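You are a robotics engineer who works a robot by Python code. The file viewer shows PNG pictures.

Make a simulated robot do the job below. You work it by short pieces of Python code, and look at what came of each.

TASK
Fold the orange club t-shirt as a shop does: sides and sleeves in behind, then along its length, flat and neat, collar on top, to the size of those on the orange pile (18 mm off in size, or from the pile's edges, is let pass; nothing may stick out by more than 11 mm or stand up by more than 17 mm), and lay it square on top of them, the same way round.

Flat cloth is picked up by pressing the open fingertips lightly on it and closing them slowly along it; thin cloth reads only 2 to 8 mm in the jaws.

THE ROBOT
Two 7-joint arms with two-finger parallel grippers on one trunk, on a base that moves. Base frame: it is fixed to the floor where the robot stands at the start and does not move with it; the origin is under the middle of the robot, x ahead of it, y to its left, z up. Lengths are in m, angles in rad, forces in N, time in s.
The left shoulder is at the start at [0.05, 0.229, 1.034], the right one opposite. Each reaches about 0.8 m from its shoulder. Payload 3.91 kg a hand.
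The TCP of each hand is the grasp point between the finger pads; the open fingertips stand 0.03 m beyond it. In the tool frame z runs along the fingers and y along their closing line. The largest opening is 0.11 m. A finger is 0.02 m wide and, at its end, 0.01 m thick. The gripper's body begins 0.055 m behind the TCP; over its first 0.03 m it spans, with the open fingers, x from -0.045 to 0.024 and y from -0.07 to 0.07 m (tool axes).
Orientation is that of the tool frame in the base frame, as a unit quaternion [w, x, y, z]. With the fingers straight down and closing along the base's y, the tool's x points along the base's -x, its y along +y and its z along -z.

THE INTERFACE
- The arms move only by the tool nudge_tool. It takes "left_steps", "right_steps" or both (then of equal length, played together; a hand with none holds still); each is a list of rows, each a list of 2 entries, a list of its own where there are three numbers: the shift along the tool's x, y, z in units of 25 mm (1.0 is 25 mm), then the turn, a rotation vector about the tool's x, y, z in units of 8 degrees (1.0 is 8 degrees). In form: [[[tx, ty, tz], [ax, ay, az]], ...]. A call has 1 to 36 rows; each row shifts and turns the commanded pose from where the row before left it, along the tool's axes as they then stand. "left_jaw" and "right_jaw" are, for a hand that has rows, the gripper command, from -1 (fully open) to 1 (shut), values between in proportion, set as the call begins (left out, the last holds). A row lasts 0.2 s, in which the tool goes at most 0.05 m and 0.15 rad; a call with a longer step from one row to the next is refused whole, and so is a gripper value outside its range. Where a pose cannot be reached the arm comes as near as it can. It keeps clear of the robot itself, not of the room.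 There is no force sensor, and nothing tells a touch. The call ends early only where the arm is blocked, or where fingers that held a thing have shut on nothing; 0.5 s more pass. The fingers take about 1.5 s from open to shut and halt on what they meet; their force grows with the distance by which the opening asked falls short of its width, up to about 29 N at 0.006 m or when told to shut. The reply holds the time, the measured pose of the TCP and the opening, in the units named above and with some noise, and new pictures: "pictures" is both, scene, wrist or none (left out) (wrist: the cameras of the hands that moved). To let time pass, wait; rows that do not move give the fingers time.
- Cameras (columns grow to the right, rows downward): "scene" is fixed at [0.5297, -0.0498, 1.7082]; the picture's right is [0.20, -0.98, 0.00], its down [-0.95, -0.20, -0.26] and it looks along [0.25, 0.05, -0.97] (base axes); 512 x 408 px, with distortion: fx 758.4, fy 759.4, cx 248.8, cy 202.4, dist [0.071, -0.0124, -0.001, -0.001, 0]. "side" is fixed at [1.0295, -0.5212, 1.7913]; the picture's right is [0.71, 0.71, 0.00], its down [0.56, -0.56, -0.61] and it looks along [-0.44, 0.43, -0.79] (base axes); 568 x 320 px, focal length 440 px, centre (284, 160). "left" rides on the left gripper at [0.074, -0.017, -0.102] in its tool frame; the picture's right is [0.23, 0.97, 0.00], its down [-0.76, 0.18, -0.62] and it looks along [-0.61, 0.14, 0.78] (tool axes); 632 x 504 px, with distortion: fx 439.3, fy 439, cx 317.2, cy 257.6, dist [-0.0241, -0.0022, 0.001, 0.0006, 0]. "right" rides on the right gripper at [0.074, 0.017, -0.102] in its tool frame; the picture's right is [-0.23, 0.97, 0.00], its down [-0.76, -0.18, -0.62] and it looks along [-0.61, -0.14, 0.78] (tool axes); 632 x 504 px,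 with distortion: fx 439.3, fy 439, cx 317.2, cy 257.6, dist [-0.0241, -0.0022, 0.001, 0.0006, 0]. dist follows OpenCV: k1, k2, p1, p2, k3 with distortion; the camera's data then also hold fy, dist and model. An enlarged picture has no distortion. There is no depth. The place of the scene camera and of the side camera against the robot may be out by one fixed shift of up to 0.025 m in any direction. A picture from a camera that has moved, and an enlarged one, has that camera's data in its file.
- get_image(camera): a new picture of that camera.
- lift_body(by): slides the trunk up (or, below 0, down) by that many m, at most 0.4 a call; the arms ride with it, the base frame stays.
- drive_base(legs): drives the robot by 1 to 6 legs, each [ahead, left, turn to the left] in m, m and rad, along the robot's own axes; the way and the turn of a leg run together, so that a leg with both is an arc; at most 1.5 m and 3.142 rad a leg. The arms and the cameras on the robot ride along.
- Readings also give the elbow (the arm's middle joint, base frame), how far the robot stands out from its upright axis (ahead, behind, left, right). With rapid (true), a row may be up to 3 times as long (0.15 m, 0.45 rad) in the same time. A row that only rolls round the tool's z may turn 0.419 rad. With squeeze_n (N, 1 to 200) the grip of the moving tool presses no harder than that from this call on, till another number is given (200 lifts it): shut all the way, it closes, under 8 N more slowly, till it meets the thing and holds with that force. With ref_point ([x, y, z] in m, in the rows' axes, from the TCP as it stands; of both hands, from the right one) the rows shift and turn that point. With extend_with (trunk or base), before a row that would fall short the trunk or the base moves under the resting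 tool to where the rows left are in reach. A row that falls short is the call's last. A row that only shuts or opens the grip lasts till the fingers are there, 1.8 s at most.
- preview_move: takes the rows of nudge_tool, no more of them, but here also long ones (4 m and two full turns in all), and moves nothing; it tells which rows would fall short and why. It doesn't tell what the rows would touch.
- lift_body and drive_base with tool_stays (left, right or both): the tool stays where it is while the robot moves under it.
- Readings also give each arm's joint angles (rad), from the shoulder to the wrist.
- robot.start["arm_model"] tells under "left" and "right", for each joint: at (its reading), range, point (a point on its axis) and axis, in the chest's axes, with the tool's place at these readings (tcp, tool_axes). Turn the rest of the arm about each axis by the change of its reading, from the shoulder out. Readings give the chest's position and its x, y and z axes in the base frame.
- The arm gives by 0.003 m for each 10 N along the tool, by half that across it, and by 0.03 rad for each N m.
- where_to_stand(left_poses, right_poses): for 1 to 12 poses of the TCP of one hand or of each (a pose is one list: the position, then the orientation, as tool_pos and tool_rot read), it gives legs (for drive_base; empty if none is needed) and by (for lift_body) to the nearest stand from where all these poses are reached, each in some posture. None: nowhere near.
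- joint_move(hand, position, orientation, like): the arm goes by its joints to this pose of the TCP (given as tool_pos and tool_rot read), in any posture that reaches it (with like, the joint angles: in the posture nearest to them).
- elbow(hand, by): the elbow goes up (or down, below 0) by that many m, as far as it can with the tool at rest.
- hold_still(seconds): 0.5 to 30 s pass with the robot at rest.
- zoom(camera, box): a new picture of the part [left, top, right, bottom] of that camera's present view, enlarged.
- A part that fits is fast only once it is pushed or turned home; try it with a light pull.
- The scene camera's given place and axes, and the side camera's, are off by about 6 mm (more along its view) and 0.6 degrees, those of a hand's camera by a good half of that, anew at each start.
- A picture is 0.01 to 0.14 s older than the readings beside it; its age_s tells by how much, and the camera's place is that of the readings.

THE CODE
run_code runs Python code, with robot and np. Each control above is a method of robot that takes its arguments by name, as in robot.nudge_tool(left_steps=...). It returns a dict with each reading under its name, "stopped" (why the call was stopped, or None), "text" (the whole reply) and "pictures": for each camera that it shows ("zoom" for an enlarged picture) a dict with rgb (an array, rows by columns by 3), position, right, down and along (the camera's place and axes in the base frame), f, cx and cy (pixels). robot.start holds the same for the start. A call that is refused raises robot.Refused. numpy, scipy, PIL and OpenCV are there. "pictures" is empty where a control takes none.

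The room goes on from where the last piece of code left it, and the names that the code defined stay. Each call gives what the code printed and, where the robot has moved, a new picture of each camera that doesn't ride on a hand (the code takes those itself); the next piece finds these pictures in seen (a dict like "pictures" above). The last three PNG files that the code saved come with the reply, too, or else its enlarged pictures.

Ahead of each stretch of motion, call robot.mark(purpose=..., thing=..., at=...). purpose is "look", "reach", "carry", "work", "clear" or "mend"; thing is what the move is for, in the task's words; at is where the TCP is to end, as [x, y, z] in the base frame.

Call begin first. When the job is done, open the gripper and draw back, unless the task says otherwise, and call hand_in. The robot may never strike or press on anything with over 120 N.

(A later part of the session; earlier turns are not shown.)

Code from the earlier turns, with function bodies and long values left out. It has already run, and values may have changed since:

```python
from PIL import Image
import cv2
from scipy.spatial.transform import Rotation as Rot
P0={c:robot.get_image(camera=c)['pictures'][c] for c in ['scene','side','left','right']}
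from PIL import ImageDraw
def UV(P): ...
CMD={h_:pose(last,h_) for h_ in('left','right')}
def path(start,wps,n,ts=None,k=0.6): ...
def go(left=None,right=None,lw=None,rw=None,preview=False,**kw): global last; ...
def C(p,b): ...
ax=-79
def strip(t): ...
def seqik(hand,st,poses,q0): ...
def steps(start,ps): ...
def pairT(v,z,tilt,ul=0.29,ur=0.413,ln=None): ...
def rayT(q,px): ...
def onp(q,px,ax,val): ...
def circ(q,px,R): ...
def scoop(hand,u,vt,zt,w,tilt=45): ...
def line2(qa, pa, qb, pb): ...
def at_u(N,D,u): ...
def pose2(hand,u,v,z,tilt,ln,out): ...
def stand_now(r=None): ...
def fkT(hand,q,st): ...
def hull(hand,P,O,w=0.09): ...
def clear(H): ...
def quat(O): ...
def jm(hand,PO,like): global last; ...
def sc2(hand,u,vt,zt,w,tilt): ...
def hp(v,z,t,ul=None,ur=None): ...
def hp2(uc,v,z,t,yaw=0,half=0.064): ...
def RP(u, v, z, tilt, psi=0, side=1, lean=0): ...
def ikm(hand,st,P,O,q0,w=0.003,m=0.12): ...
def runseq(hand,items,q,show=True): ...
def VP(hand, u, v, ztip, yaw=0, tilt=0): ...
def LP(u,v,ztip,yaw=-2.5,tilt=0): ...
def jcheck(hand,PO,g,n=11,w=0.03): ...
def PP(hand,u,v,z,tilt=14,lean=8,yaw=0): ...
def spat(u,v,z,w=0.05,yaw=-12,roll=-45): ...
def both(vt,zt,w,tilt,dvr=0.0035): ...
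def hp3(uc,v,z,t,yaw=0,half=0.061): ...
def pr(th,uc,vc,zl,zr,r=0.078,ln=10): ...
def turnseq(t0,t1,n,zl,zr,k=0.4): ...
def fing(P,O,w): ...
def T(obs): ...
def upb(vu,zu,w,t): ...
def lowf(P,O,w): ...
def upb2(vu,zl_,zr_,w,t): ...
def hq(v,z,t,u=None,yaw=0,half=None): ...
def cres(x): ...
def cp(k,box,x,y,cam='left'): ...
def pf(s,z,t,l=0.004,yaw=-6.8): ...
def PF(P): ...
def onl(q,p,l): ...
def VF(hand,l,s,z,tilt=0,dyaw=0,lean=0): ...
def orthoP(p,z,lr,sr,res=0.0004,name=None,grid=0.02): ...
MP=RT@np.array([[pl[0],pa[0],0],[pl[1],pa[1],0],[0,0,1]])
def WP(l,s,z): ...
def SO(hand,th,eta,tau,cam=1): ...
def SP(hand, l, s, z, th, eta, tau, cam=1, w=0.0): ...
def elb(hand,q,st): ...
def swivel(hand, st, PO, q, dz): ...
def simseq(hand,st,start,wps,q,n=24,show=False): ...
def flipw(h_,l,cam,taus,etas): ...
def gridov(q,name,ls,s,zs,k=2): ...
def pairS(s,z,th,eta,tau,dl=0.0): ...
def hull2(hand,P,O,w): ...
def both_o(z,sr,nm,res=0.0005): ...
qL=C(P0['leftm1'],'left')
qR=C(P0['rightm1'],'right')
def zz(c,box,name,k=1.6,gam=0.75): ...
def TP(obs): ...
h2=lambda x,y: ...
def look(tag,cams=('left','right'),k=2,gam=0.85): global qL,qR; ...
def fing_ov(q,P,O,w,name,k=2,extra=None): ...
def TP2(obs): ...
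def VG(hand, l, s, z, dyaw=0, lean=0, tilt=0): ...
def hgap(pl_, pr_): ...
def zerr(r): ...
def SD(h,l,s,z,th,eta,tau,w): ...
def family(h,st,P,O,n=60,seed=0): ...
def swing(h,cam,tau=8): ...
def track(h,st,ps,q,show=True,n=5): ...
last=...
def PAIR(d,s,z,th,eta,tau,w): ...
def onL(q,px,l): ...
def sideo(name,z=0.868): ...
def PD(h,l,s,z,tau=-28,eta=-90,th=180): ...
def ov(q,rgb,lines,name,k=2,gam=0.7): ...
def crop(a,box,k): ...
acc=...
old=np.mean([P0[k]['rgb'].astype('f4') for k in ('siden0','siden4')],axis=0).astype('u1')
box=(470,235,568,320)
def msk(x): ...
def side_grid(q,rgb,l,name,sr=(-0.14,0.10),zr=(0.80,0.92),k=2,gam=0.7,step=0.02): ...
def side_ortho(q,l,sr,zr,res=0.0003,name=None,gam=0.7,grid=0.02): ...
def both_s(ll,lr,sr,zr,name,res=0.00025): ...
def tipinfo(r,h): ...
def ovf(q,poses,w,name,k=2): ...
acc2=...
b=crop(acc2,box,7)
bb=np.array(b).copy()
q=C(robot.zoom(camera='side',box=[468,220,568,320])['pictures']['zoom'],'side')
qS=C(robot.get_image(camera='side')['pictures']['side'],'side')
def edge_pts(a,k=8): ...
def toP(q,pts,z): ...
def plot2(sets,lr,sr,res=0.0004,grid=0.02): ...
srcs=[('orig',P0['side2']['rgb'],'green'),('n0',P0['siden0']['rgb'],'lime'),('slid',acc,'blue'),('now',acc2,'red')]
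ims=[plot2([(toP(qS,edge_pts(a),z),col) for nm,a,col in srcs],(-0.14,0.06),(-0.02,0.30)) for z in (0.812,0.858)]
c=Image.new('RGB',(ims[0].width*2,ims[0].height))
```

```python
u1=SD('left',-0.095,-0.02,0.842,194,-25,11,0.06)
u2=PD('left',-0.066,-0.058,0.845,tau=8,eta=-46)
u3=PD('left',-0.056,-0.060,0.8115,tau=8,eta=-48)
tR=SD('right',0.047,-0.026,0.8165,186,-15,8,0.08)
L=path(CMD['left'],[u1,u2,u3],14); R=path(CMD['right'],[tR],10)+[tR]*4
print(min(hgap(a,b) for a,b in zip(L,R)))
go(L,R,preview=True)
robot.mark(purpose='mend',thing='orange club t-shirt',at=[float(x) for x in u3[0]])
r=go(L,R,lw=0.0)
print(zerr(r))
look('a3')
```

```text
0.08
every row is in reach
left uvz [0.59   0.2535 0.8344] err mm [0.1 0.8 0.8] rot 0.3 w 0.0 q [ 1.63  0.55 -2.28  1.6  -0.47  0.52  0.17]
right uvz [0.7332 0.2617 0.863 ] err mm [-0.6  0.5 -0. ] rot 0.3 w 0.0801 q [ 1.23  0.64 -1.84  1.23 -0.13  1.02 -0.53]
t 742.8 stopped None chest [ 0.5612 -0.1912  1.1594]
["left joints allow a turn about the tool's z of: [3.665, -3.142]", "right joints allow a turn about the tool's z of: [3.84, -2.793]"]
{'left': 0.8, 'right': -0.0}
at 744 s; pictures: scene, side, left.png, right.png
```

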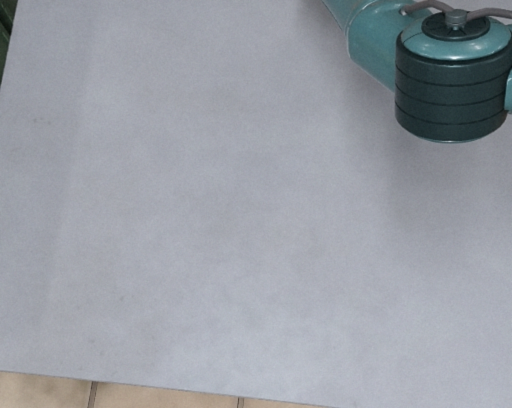

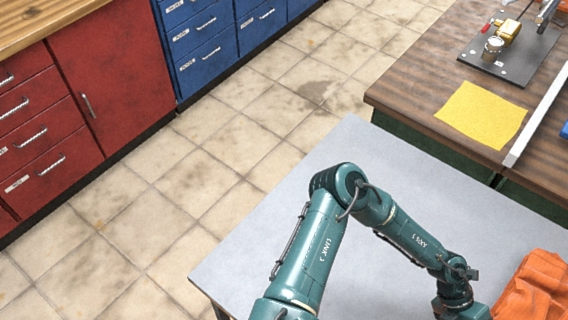

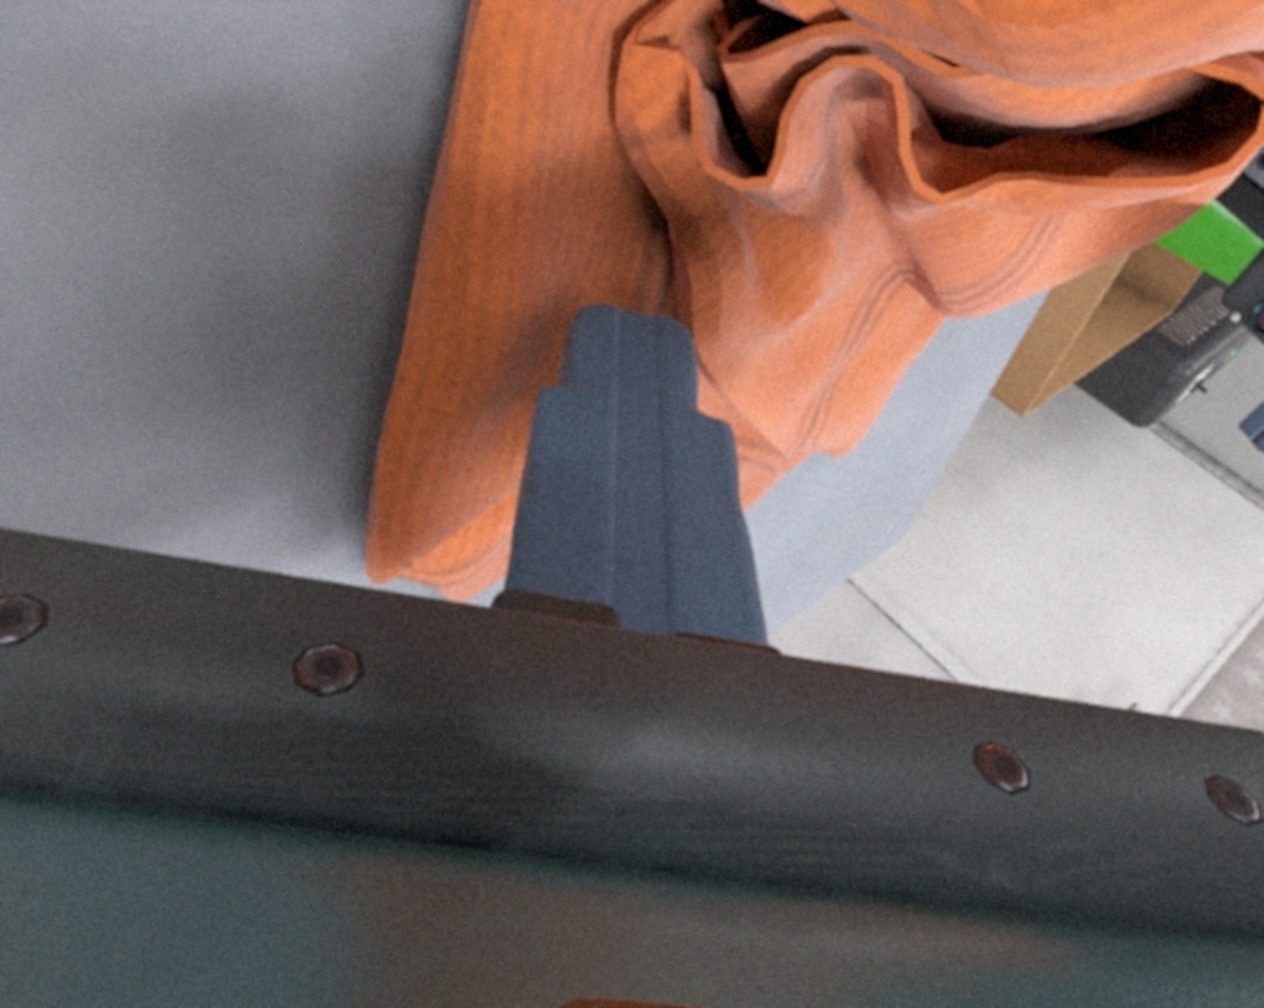

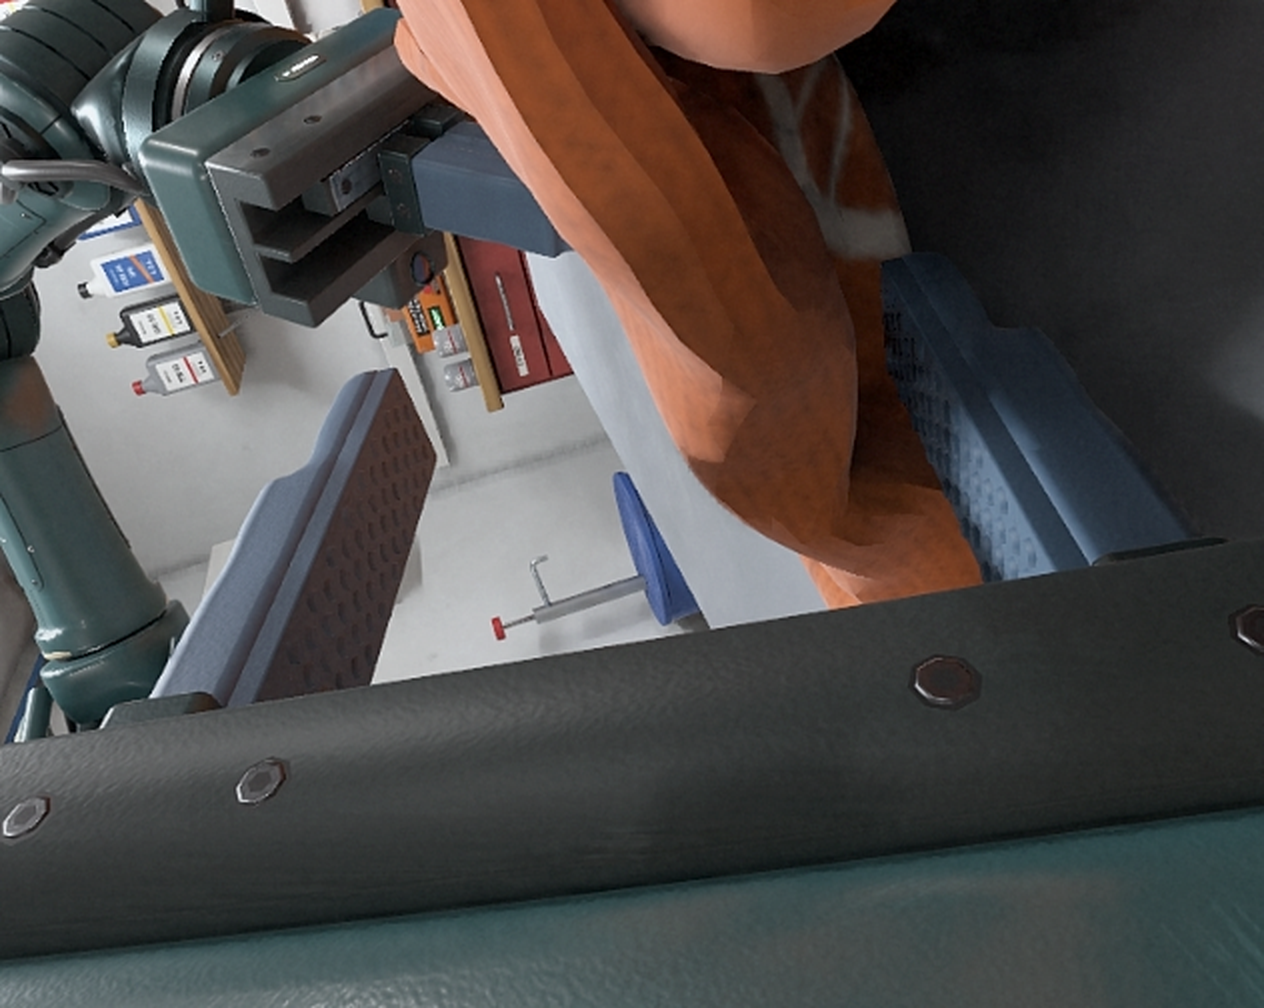

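```python
print('foot line R cam',[PF(onp(qR,h2(*p),2,0.802)).round(3) for p in ((835,55),(875,140),(910,250))])
print('left shoulder',PF(onp(qL,h2(372,578),2,0.803)).round(3),'left tip',PF(onp(qL,h2(465,598),2,0.802)).round(3),'right tip',PF(onp(qL,h2(850,455),2,0.803)).round(3))
print('left edge',[PF(onp(qL,h2(*p),2,0.803)).round(3) for p in ((470,0),(425,230),(378,460))])
both_s(-0.09,0.08,(-0.12,0.08),(0.78,0.91),'ss.png')
both_o(0.803,(-0.18,0.06),'oo.png')
```

```text
foot line R cam [array([-0.   ,  0.   ,  0.802]), array([ 0.016, -0.01 ,  0.802]), array([ 0.031, -0.024,  0.802])]
left shoulder [-0.096 -0.104  0.803] left tip [-0.073 -0.127  0.802] right tip [ 0.081 -0.15   0.803]
left edge [array([-0.085, -0.005,  0.803]), array([-0.089, -0.033,  0.803]), array([-0.095, -0.073,  0.803])]
at 744 s; pictures: ss.png, oo.png
```

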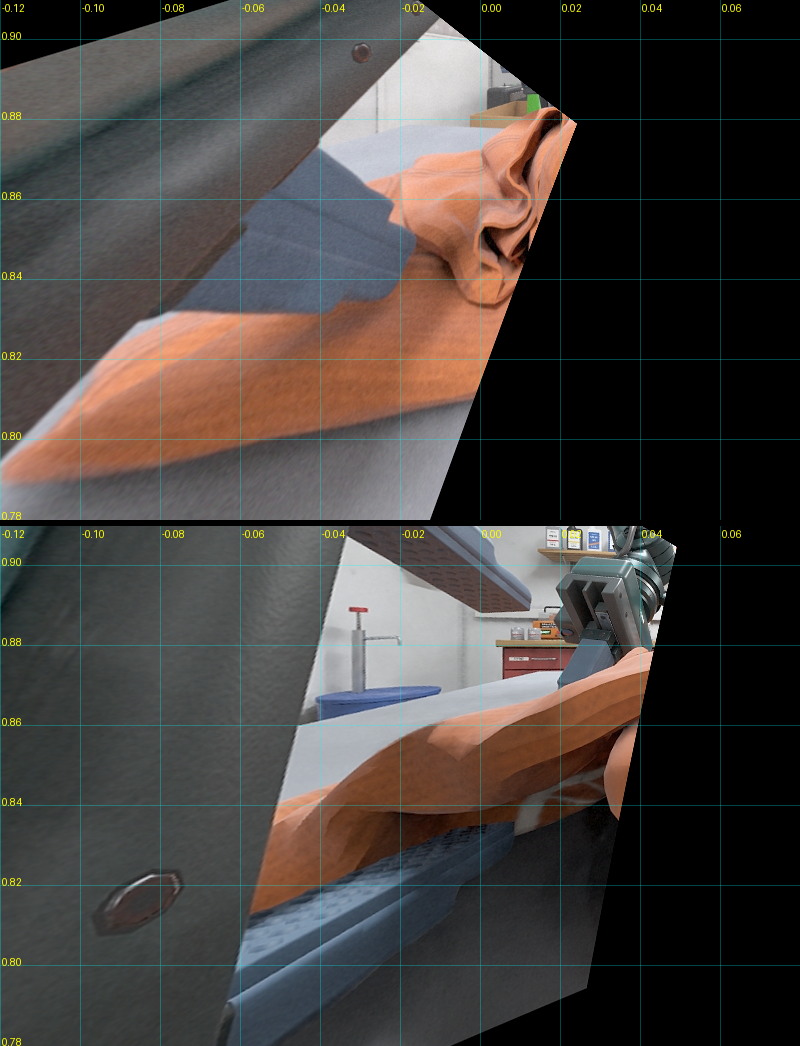

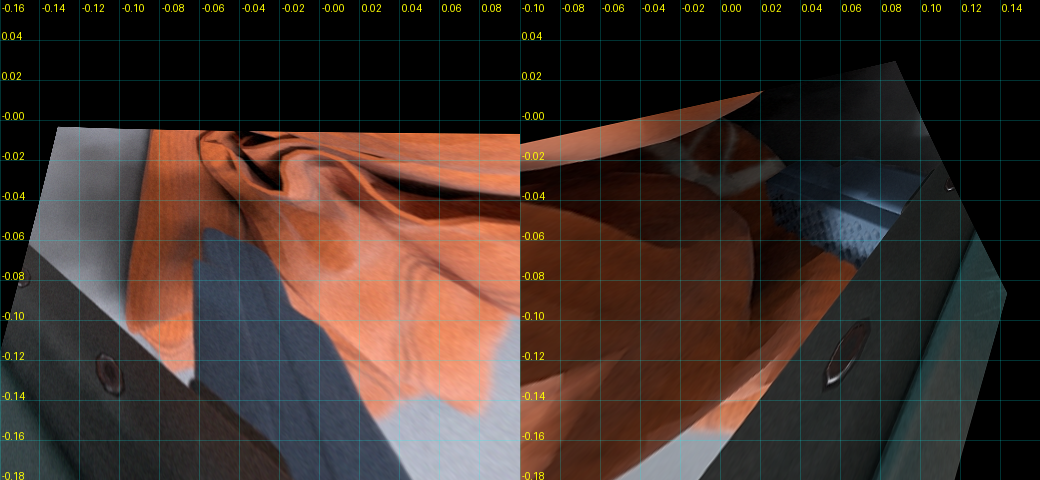

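```python
u4=PD('left',-0.056,-0.060,0.8075,tau=8,eta=-48)
tR=SD('right',0.054,-0.006,0.8155,186,-15,6,0.08)
r=go(path(CMD['left'],[u4],3),path(CMD['right'],[tR],3))
print(zerr(r))
```

```text
left uvz [0.5899 0.2532 0.83  ] err mm [0.  0.5 0.4] rot 0.3 w 0.0 q [ 1.62  0.54 -2.28  1.6  -0.47  0.52  0.16]
right uvz [0.743  0.2791 0.8621] err mm [-0.6  0.3  0.2] rot 0.3 w 0.0801 q [ 1.22  0.62 -1.82  1.14 -0.11  1.05 -0.54]
t 744.9 stopped None chest [ 0.5612 -0.1913  1.1594]
["left joints allow a turn about the tool's z of: [3.665, -3.142]", "right joints allow a turn about the tool's z of: [3.84, -2.793]"]
{'left': 0.4, 'right': 0.2}
at 745 s; pictures: scene, side
```

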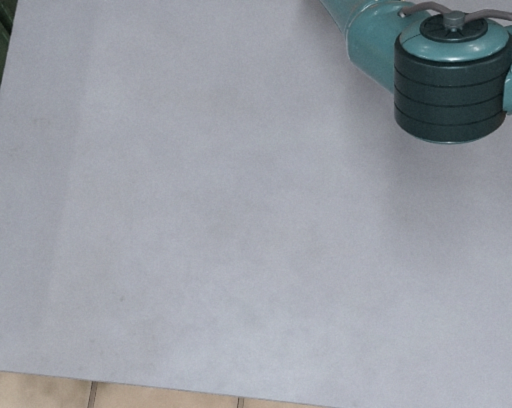

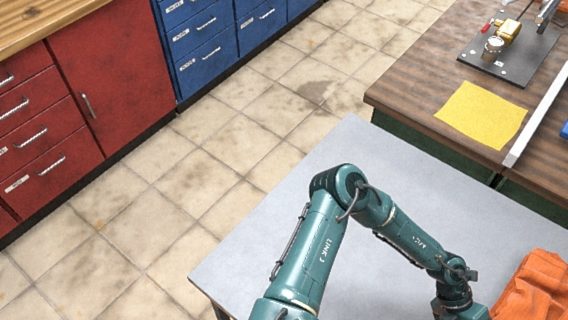

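```python
u5=PD('left',-0.056,-0.0605,0.8053,tau=8,eta=-48)
r=go([u5,u5],None)
print(zerr(r))
look('a4',('left',))
```

```text
left uvz [0.59   0.2533 0.829 ] err mm [0.2 1.1 1.6] rot 0.4 w 0.0 q [ 1.61  0.54 -2.28  1.59 -0.47  0.52  0.16]
right uvz [0.7429 0.279  0.8624] err mm [-0.7  0.1  0.5] rot 0.2 w 0.0801 q [ 1.22  0.62 -1.82  1.14 -0.12  1.05 -0.54]
t 745.5 stopped None chest [ 0.5612 -0.1915  1.1595]
["left joints allow a turn about the tool's z of: [3.665, -3.316]"]
{'left': 1.6, 'right': 0.5}
at 746 s; pictures: scene, side, left.png
```

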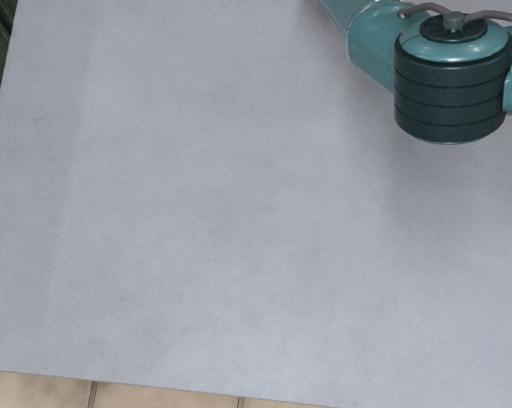

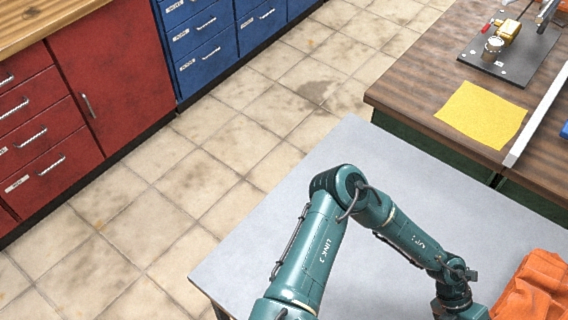

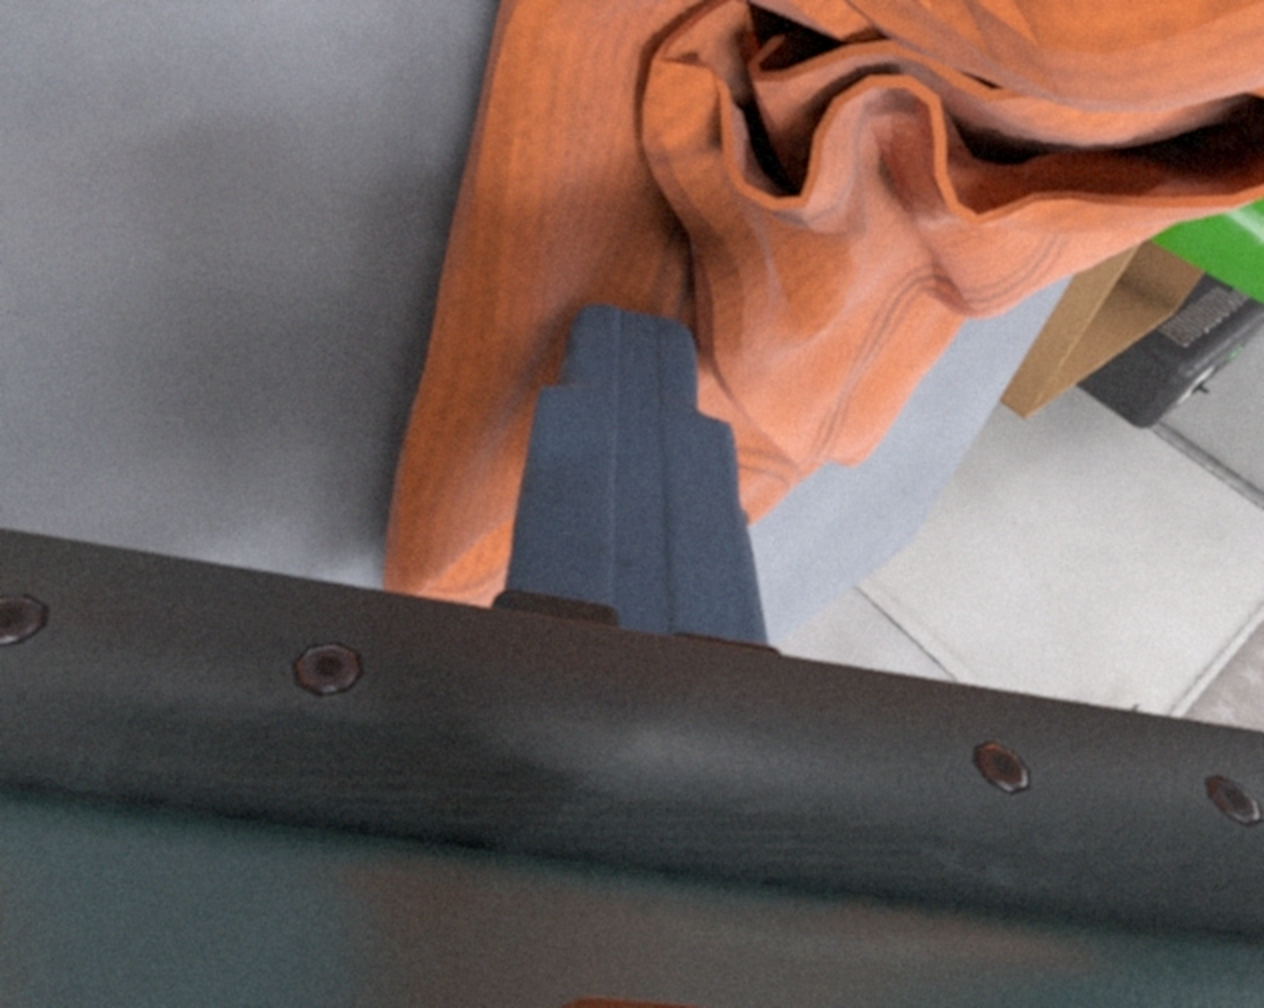

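```python
def yawed(p,deg,tip):
    ax=MP[:,2]; Rm=Rot.from_rotvec(ax*np.radians(deg)).as_matrix(); O=Rm@p[1]
    return (WP(*tip)-O[:,2]*0.03,O)
u6=yawed(u5,12,(-0.031,-0.112,0.8055))
L=path(CMD['left'],[u6],10)
go(L,None,preview=True)
r=go(L,None)
print(zerr(r))
look('a5')
sideo('so.png')
```

```text
every row is in reach
left uvz [0.6062 0.1959 0.83  ] err mm [0.2 2.4 2.4] rot 0.5 w 0.0 q [ 1.72  0.48 -2.45  1.9  -0.45  0.07  0.38]
right uvz [0.7429 0.279  0.8623] err mm [-0.7  0.1  0.4] rot 0.2 w 0.0801 q [ 1.22  0.62 -1.82  1.14 -0.12  1.05 -0.53]
t 747.8 stopped None chest [ 0.5612 -0.1915  1.1594]
["left joints allow a turn about the tool's z of: [4.189, -4.014]"]
{'left': 2.4, 'right': 0.4}
at 749 s; pictures: scene, side, left.png, right.png, so.png
```

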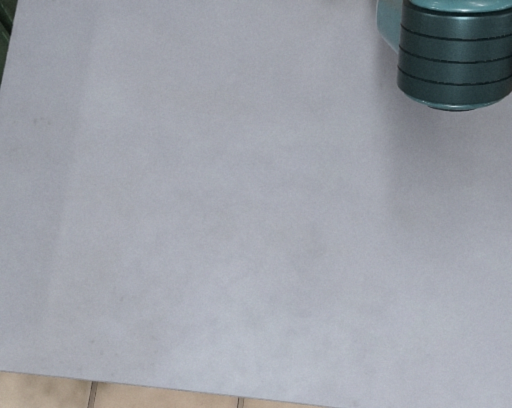

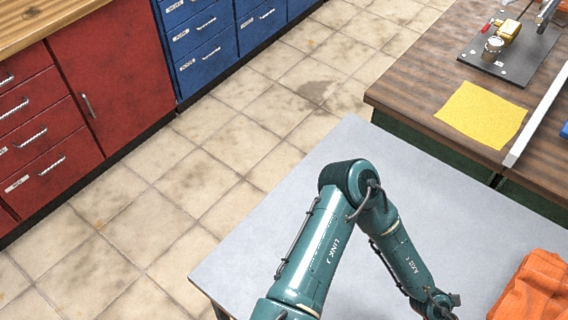

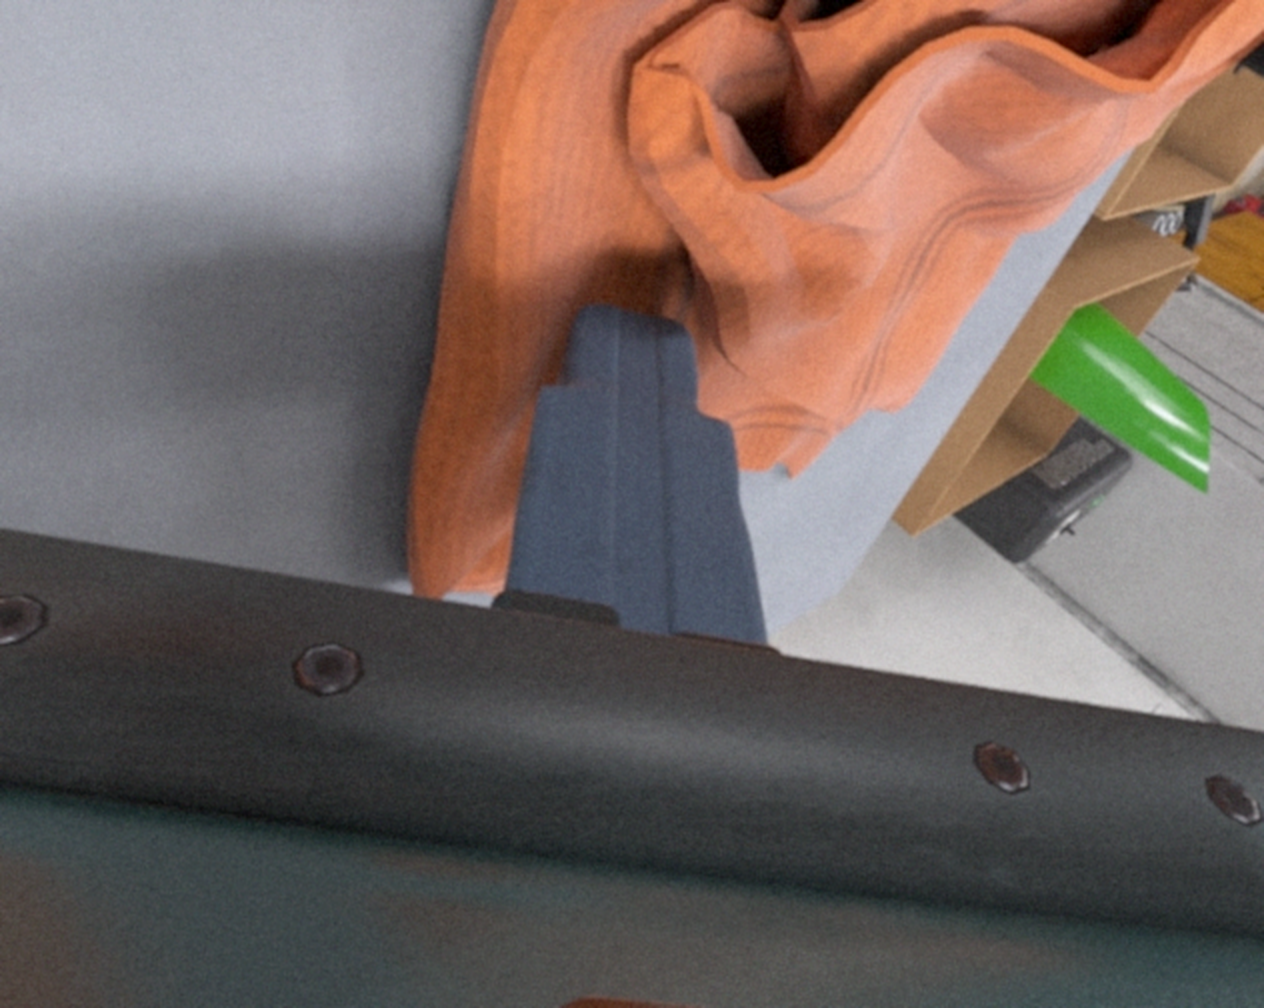

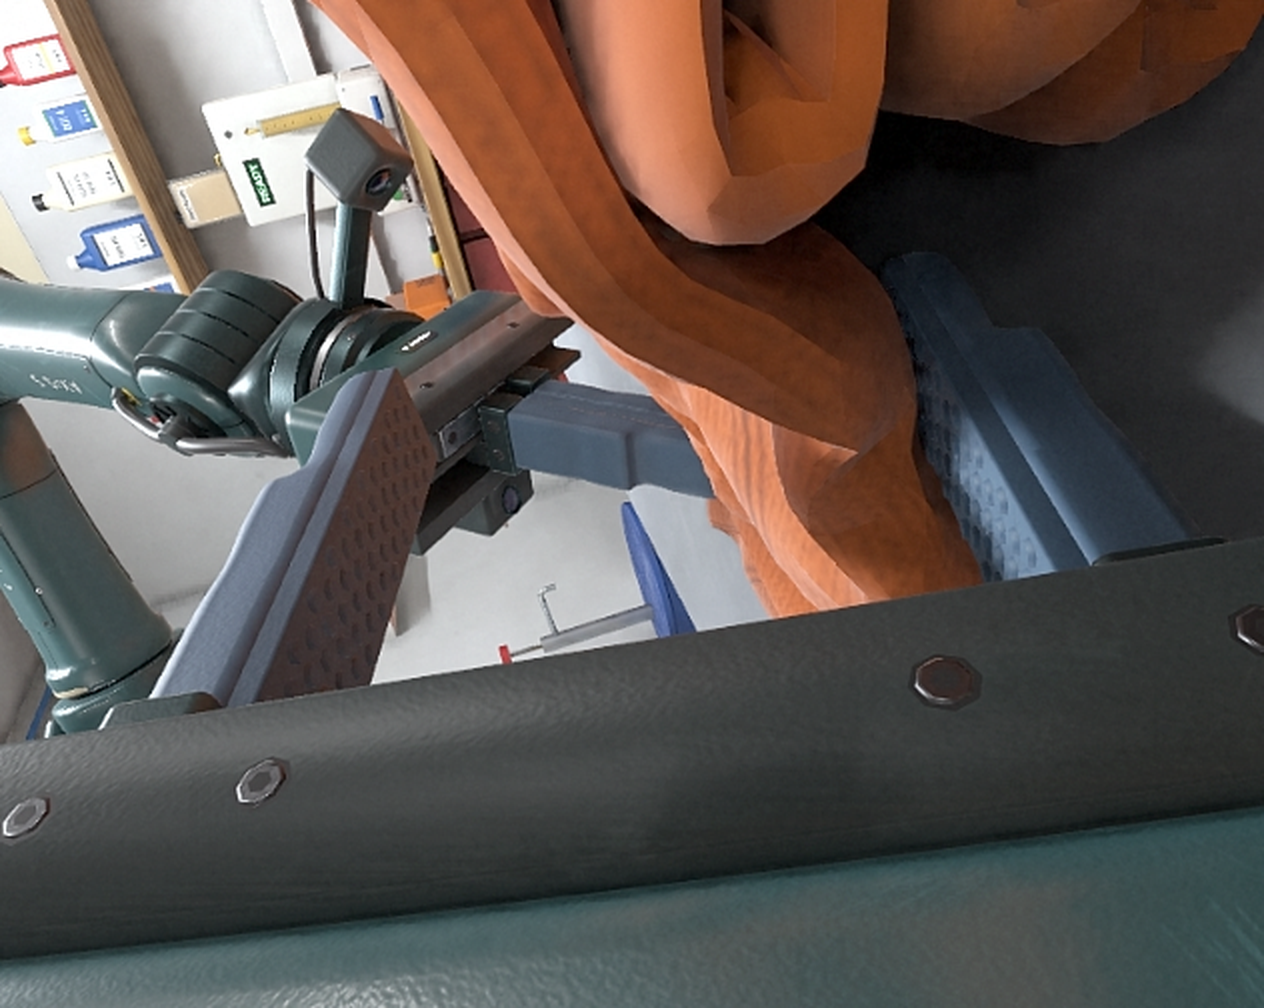

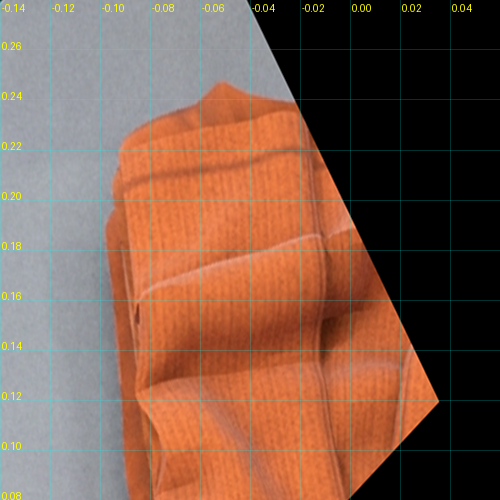

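```python
print('left shoulder',PF(onp(qL,h2(425,598),2,0.803)).round(3),'right tip',PF(onp(qL,h2(792,476),2,0.803)).round(3),'right sh',PF(onp(qL,h2(905,408),2,0.804)).round(3))
print('left edge',[PF(onp(qL,h2(*p),2,0.803)).round(3) for p in ((497,0),(455,190),(410,520))])
print('foot R',[PF(onp(qR,h2(*p),2,0.802)).round(3) for p in ((830,225),(865,260),(890,295))])
both_o(0.803,(-0.22,0.06),'oo.png')
zz('right',[330,20,530,200],'rz.png',1.6,0.5)
q=C(robot.zoom(camera='side',box=[468,220,568,320])['pictures']['zoom'],'side'); orthoP(q,0.868,(-0.16,0.06),(-0.02,0.28),0.0004,'so.png')
```

```text
left shoulder [-0.051 -0.167  0.803] right tip [ 0.077 -0.166  0.803] right sh [ 0.126 -0.147  0.804]
left edge [array([-0.071, -0.061,  0.803]), array([-0.069, -0.083,  0.803]), array([-0.061, -0.143,  0.803])]
foot R [array([ 0.006, -0.012,  0.802]), array([ 0.022, -0.013,  0.802]), array([ 0.033, -0.016,  0.802])]
rz.png (1011, 806)
at 749 s; pictures: oo.png, rz.png, so.png
```

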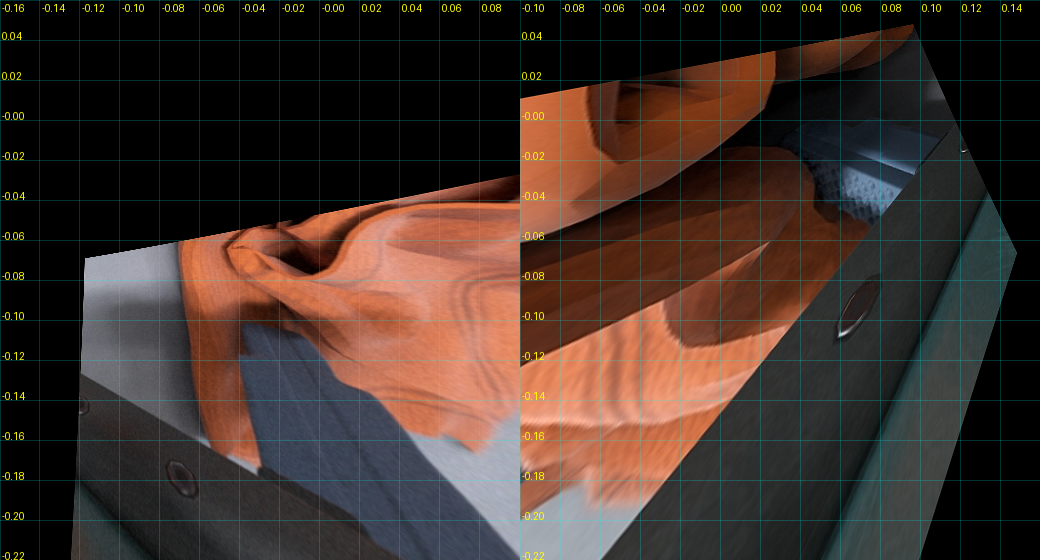

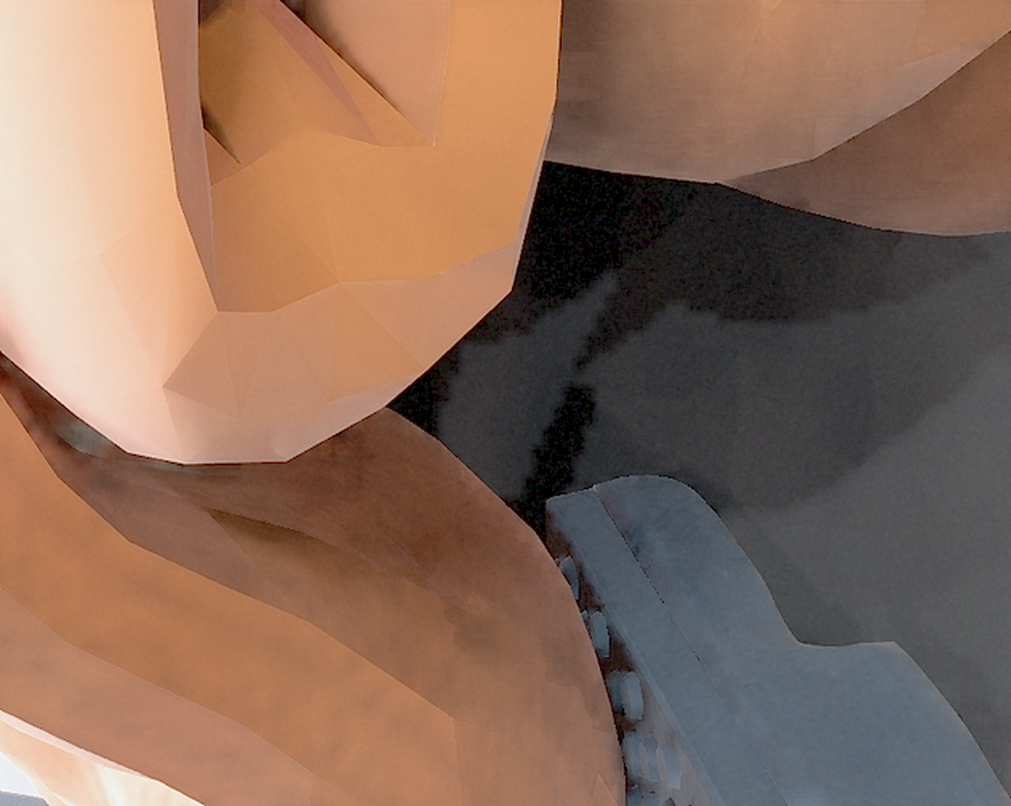

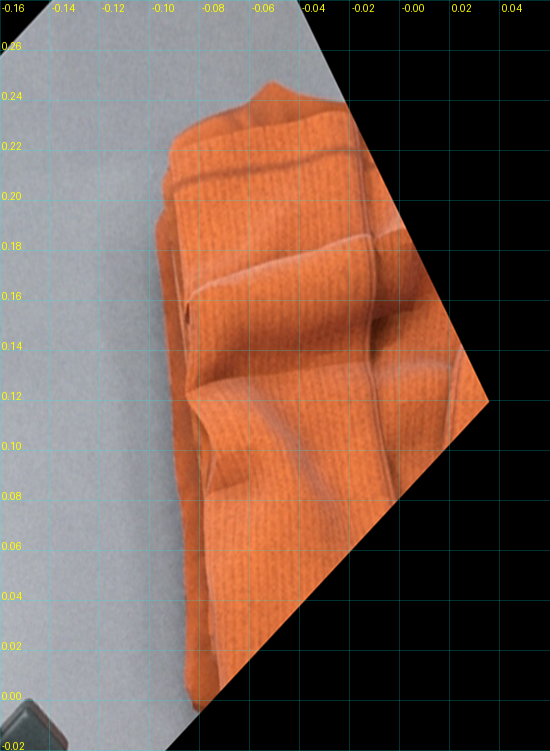

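```python
v1=yawed(u5,8,(-0.036,-0.111,0.826))
v2=PD('left',-0.075,-0.085,0.862,tau=7,eta=-40)
v3=SD('left',-0.125,-0.025,0.836,188,-20,4,0.08)
v4=SD('left',-0.108,-0.008,0.817,190,-16,2,0.08)
tR=SD('right',0.042,-0.004,0.8155,186,-15,4,0.08)
La=path(CMD['left'],[v1],2,k=0.0); Lb=path(v1,[v2,v3,v4],16,k=0.4)
go(La+Lb,None,preview=True)
robot.mark(purpose='mend',thing='orange club t-shirt',at=[float(x) for x in v4[0]])
r=go(La,path(CMD['right'],[tR],2,k=0.0))
r=go(Lb,None,lw=0.08)
print(zerr(r))
look('a6')
both_s(-0.078,0.10,(-0.10,0.08),(0.78,0.91),'ss.png')
```

```text
every row is in reach
left uvz [0.601  0.1965 0.8492] err mm [-0.5 -0.2  1.1] rot 0.4 w 0.0 q [ 1.78  0.51 -2.44  1.91 -0.46  0.16  0.36]
right uvz [0.7314 0.2818 0.8619] err mm [-0.6  0.2  0.1] rot 0.3 w 0.0801 q [ 1.21  0.62 -1.8   1.19 -0.11  0.98 -0.54]
t 749.6 stopped None chest [ 0.5614 -0.1914  1.1594]
["left joints allow a turn about the tool's z of: [4.014, -3.316]", "right joints allow a turn about the tool's z of: [3.84, -2.793]"]
left uvz [0.5469 0.3009 0.8628] err mm [ 0.5  0.7 -0.4] rot 0.1 w 0.0803 q [ 1.14  0.83 -1.72  1.43 -0.15  0.78 -0.6 ]
right uvz [0.7315 0.2819 0.8617] err mm [-0.5  0.3 -0.1] rot 0.3 w 0.0801 q [ 1.21  0.62 -1.81  1.19 -0.11  0.98 -0.54]
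t 753.3 stopped None chest [ 0.5613 -0.1913  1.1594]
["left joints allow a turn about the tool's z of: [2.793, -4.189]"]
{'left': -0.4, 'right': -0.1}
at 753 s; pictures: scene, side, left.png, right.png, ss.png
```

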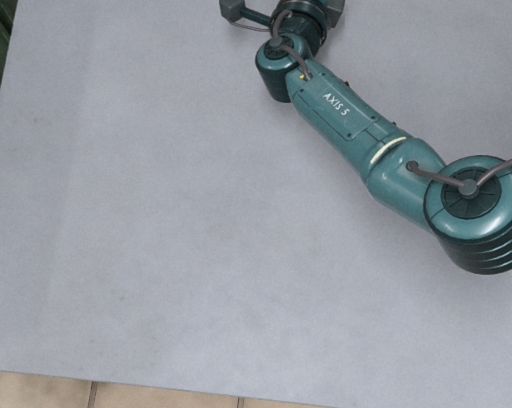

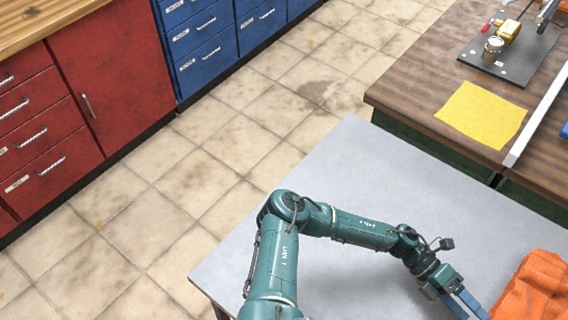

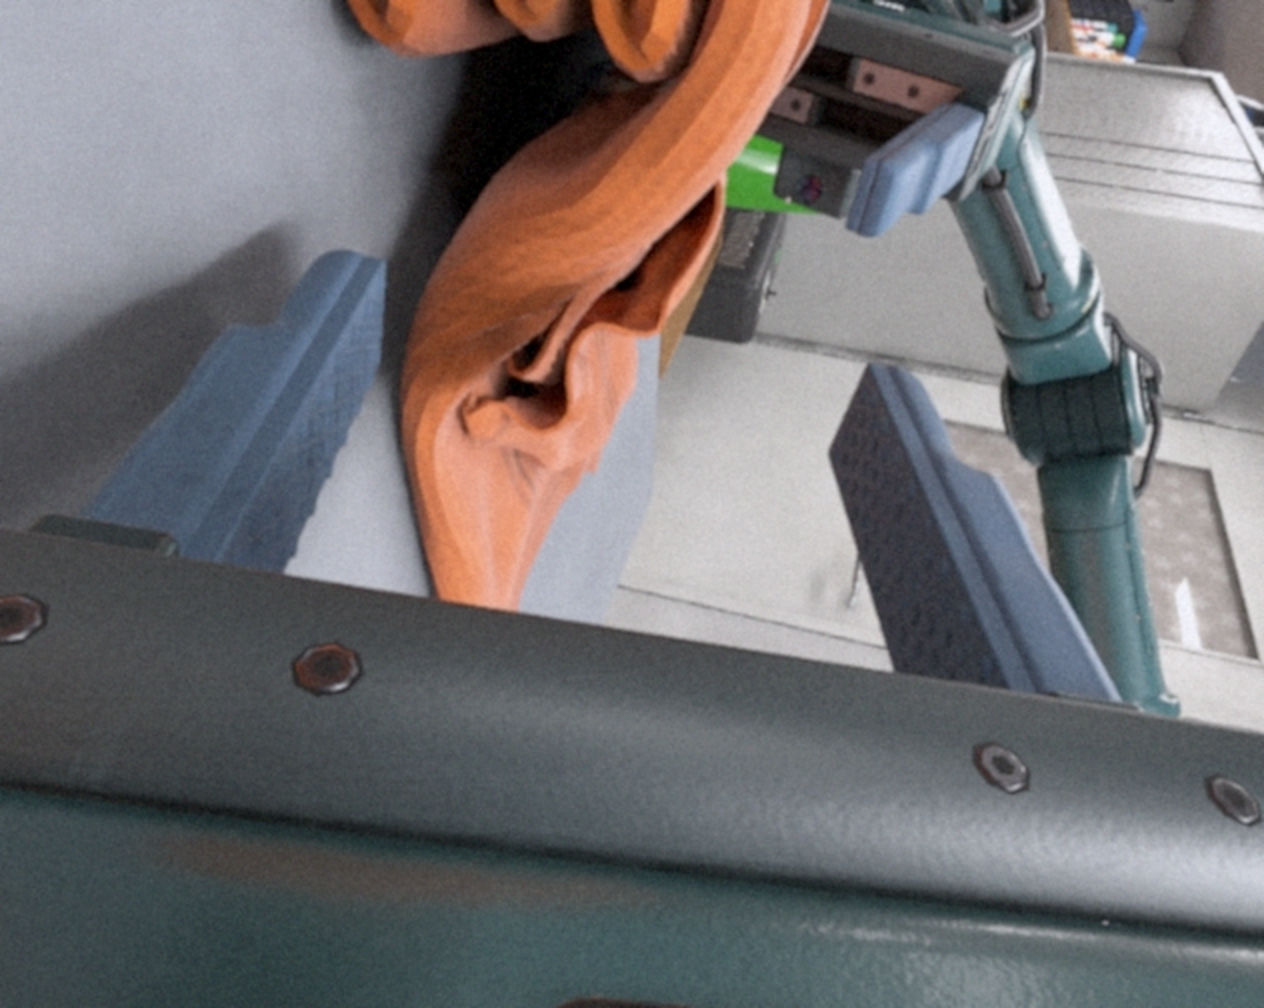

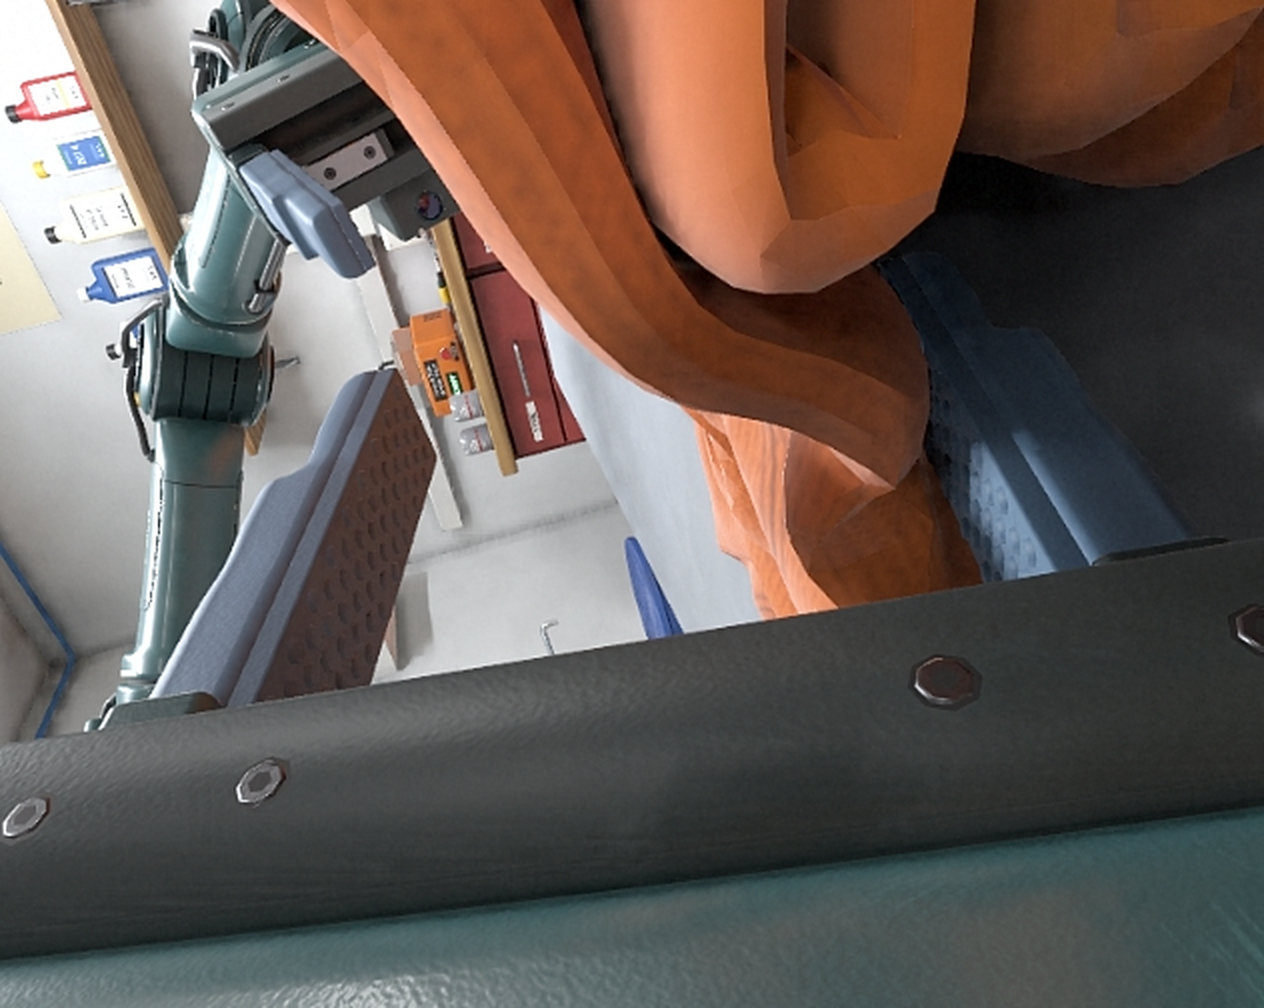

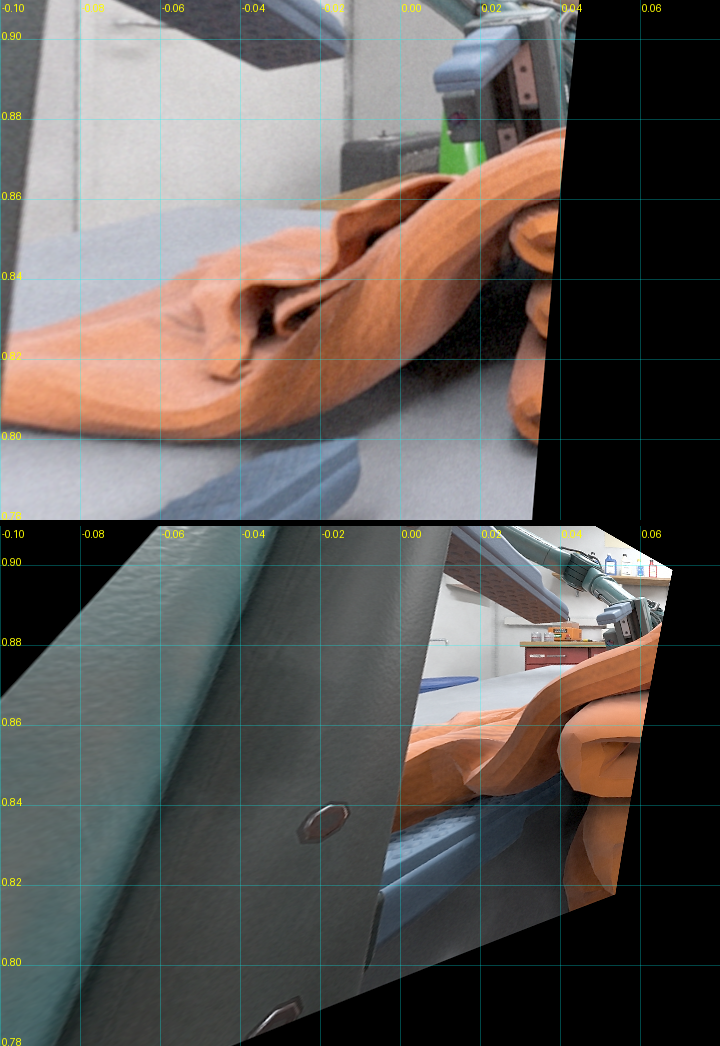

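```python
w1=SD('left',-0.085,0.000,0.8145,195,-15,1,0.08)
w2=SD('left',-0.020,0.000,0.8150,193,-14,0,0.08)
print([hull2('left',*p,0.08)[:,2].min().round(4) for p in (w1,w2)])
L=path(CMD['left'],[w1,w2],12)
go(L,None,preview=True)
r=go(L,None)
print(zerr(r))
look('a7')
sideo('so.png')
```

```text
[np.float64(0.7967), np.float64(0.7966)]
every row is in reach
left uvz [0.6329 0.2932 0.8601] err mm [0.4 0.8 0.2] rot 0.4 w 0.0803 q [ 1.1   0.65 -1.68  1.41 -0.11  0.6  -0.67]
right uvz [0.7316 0.2821 0.8619] err mm [-0.3  0.5  0.1] rot 0.2 w 0.0801 q [ 1.23  0.62 -1.84  1.19 -0.07  0.98 -0.56]
t 756.0 stopped None chest [ 0.5613 -0.1913  1.159 ]
["left joints allow a turn about the tool's z of: [2.793, -4.363]"]
{'left': 0.2, 'right': 0.1}
at 756 s; pictures: scene, side, left.png, right.png, so.png
```

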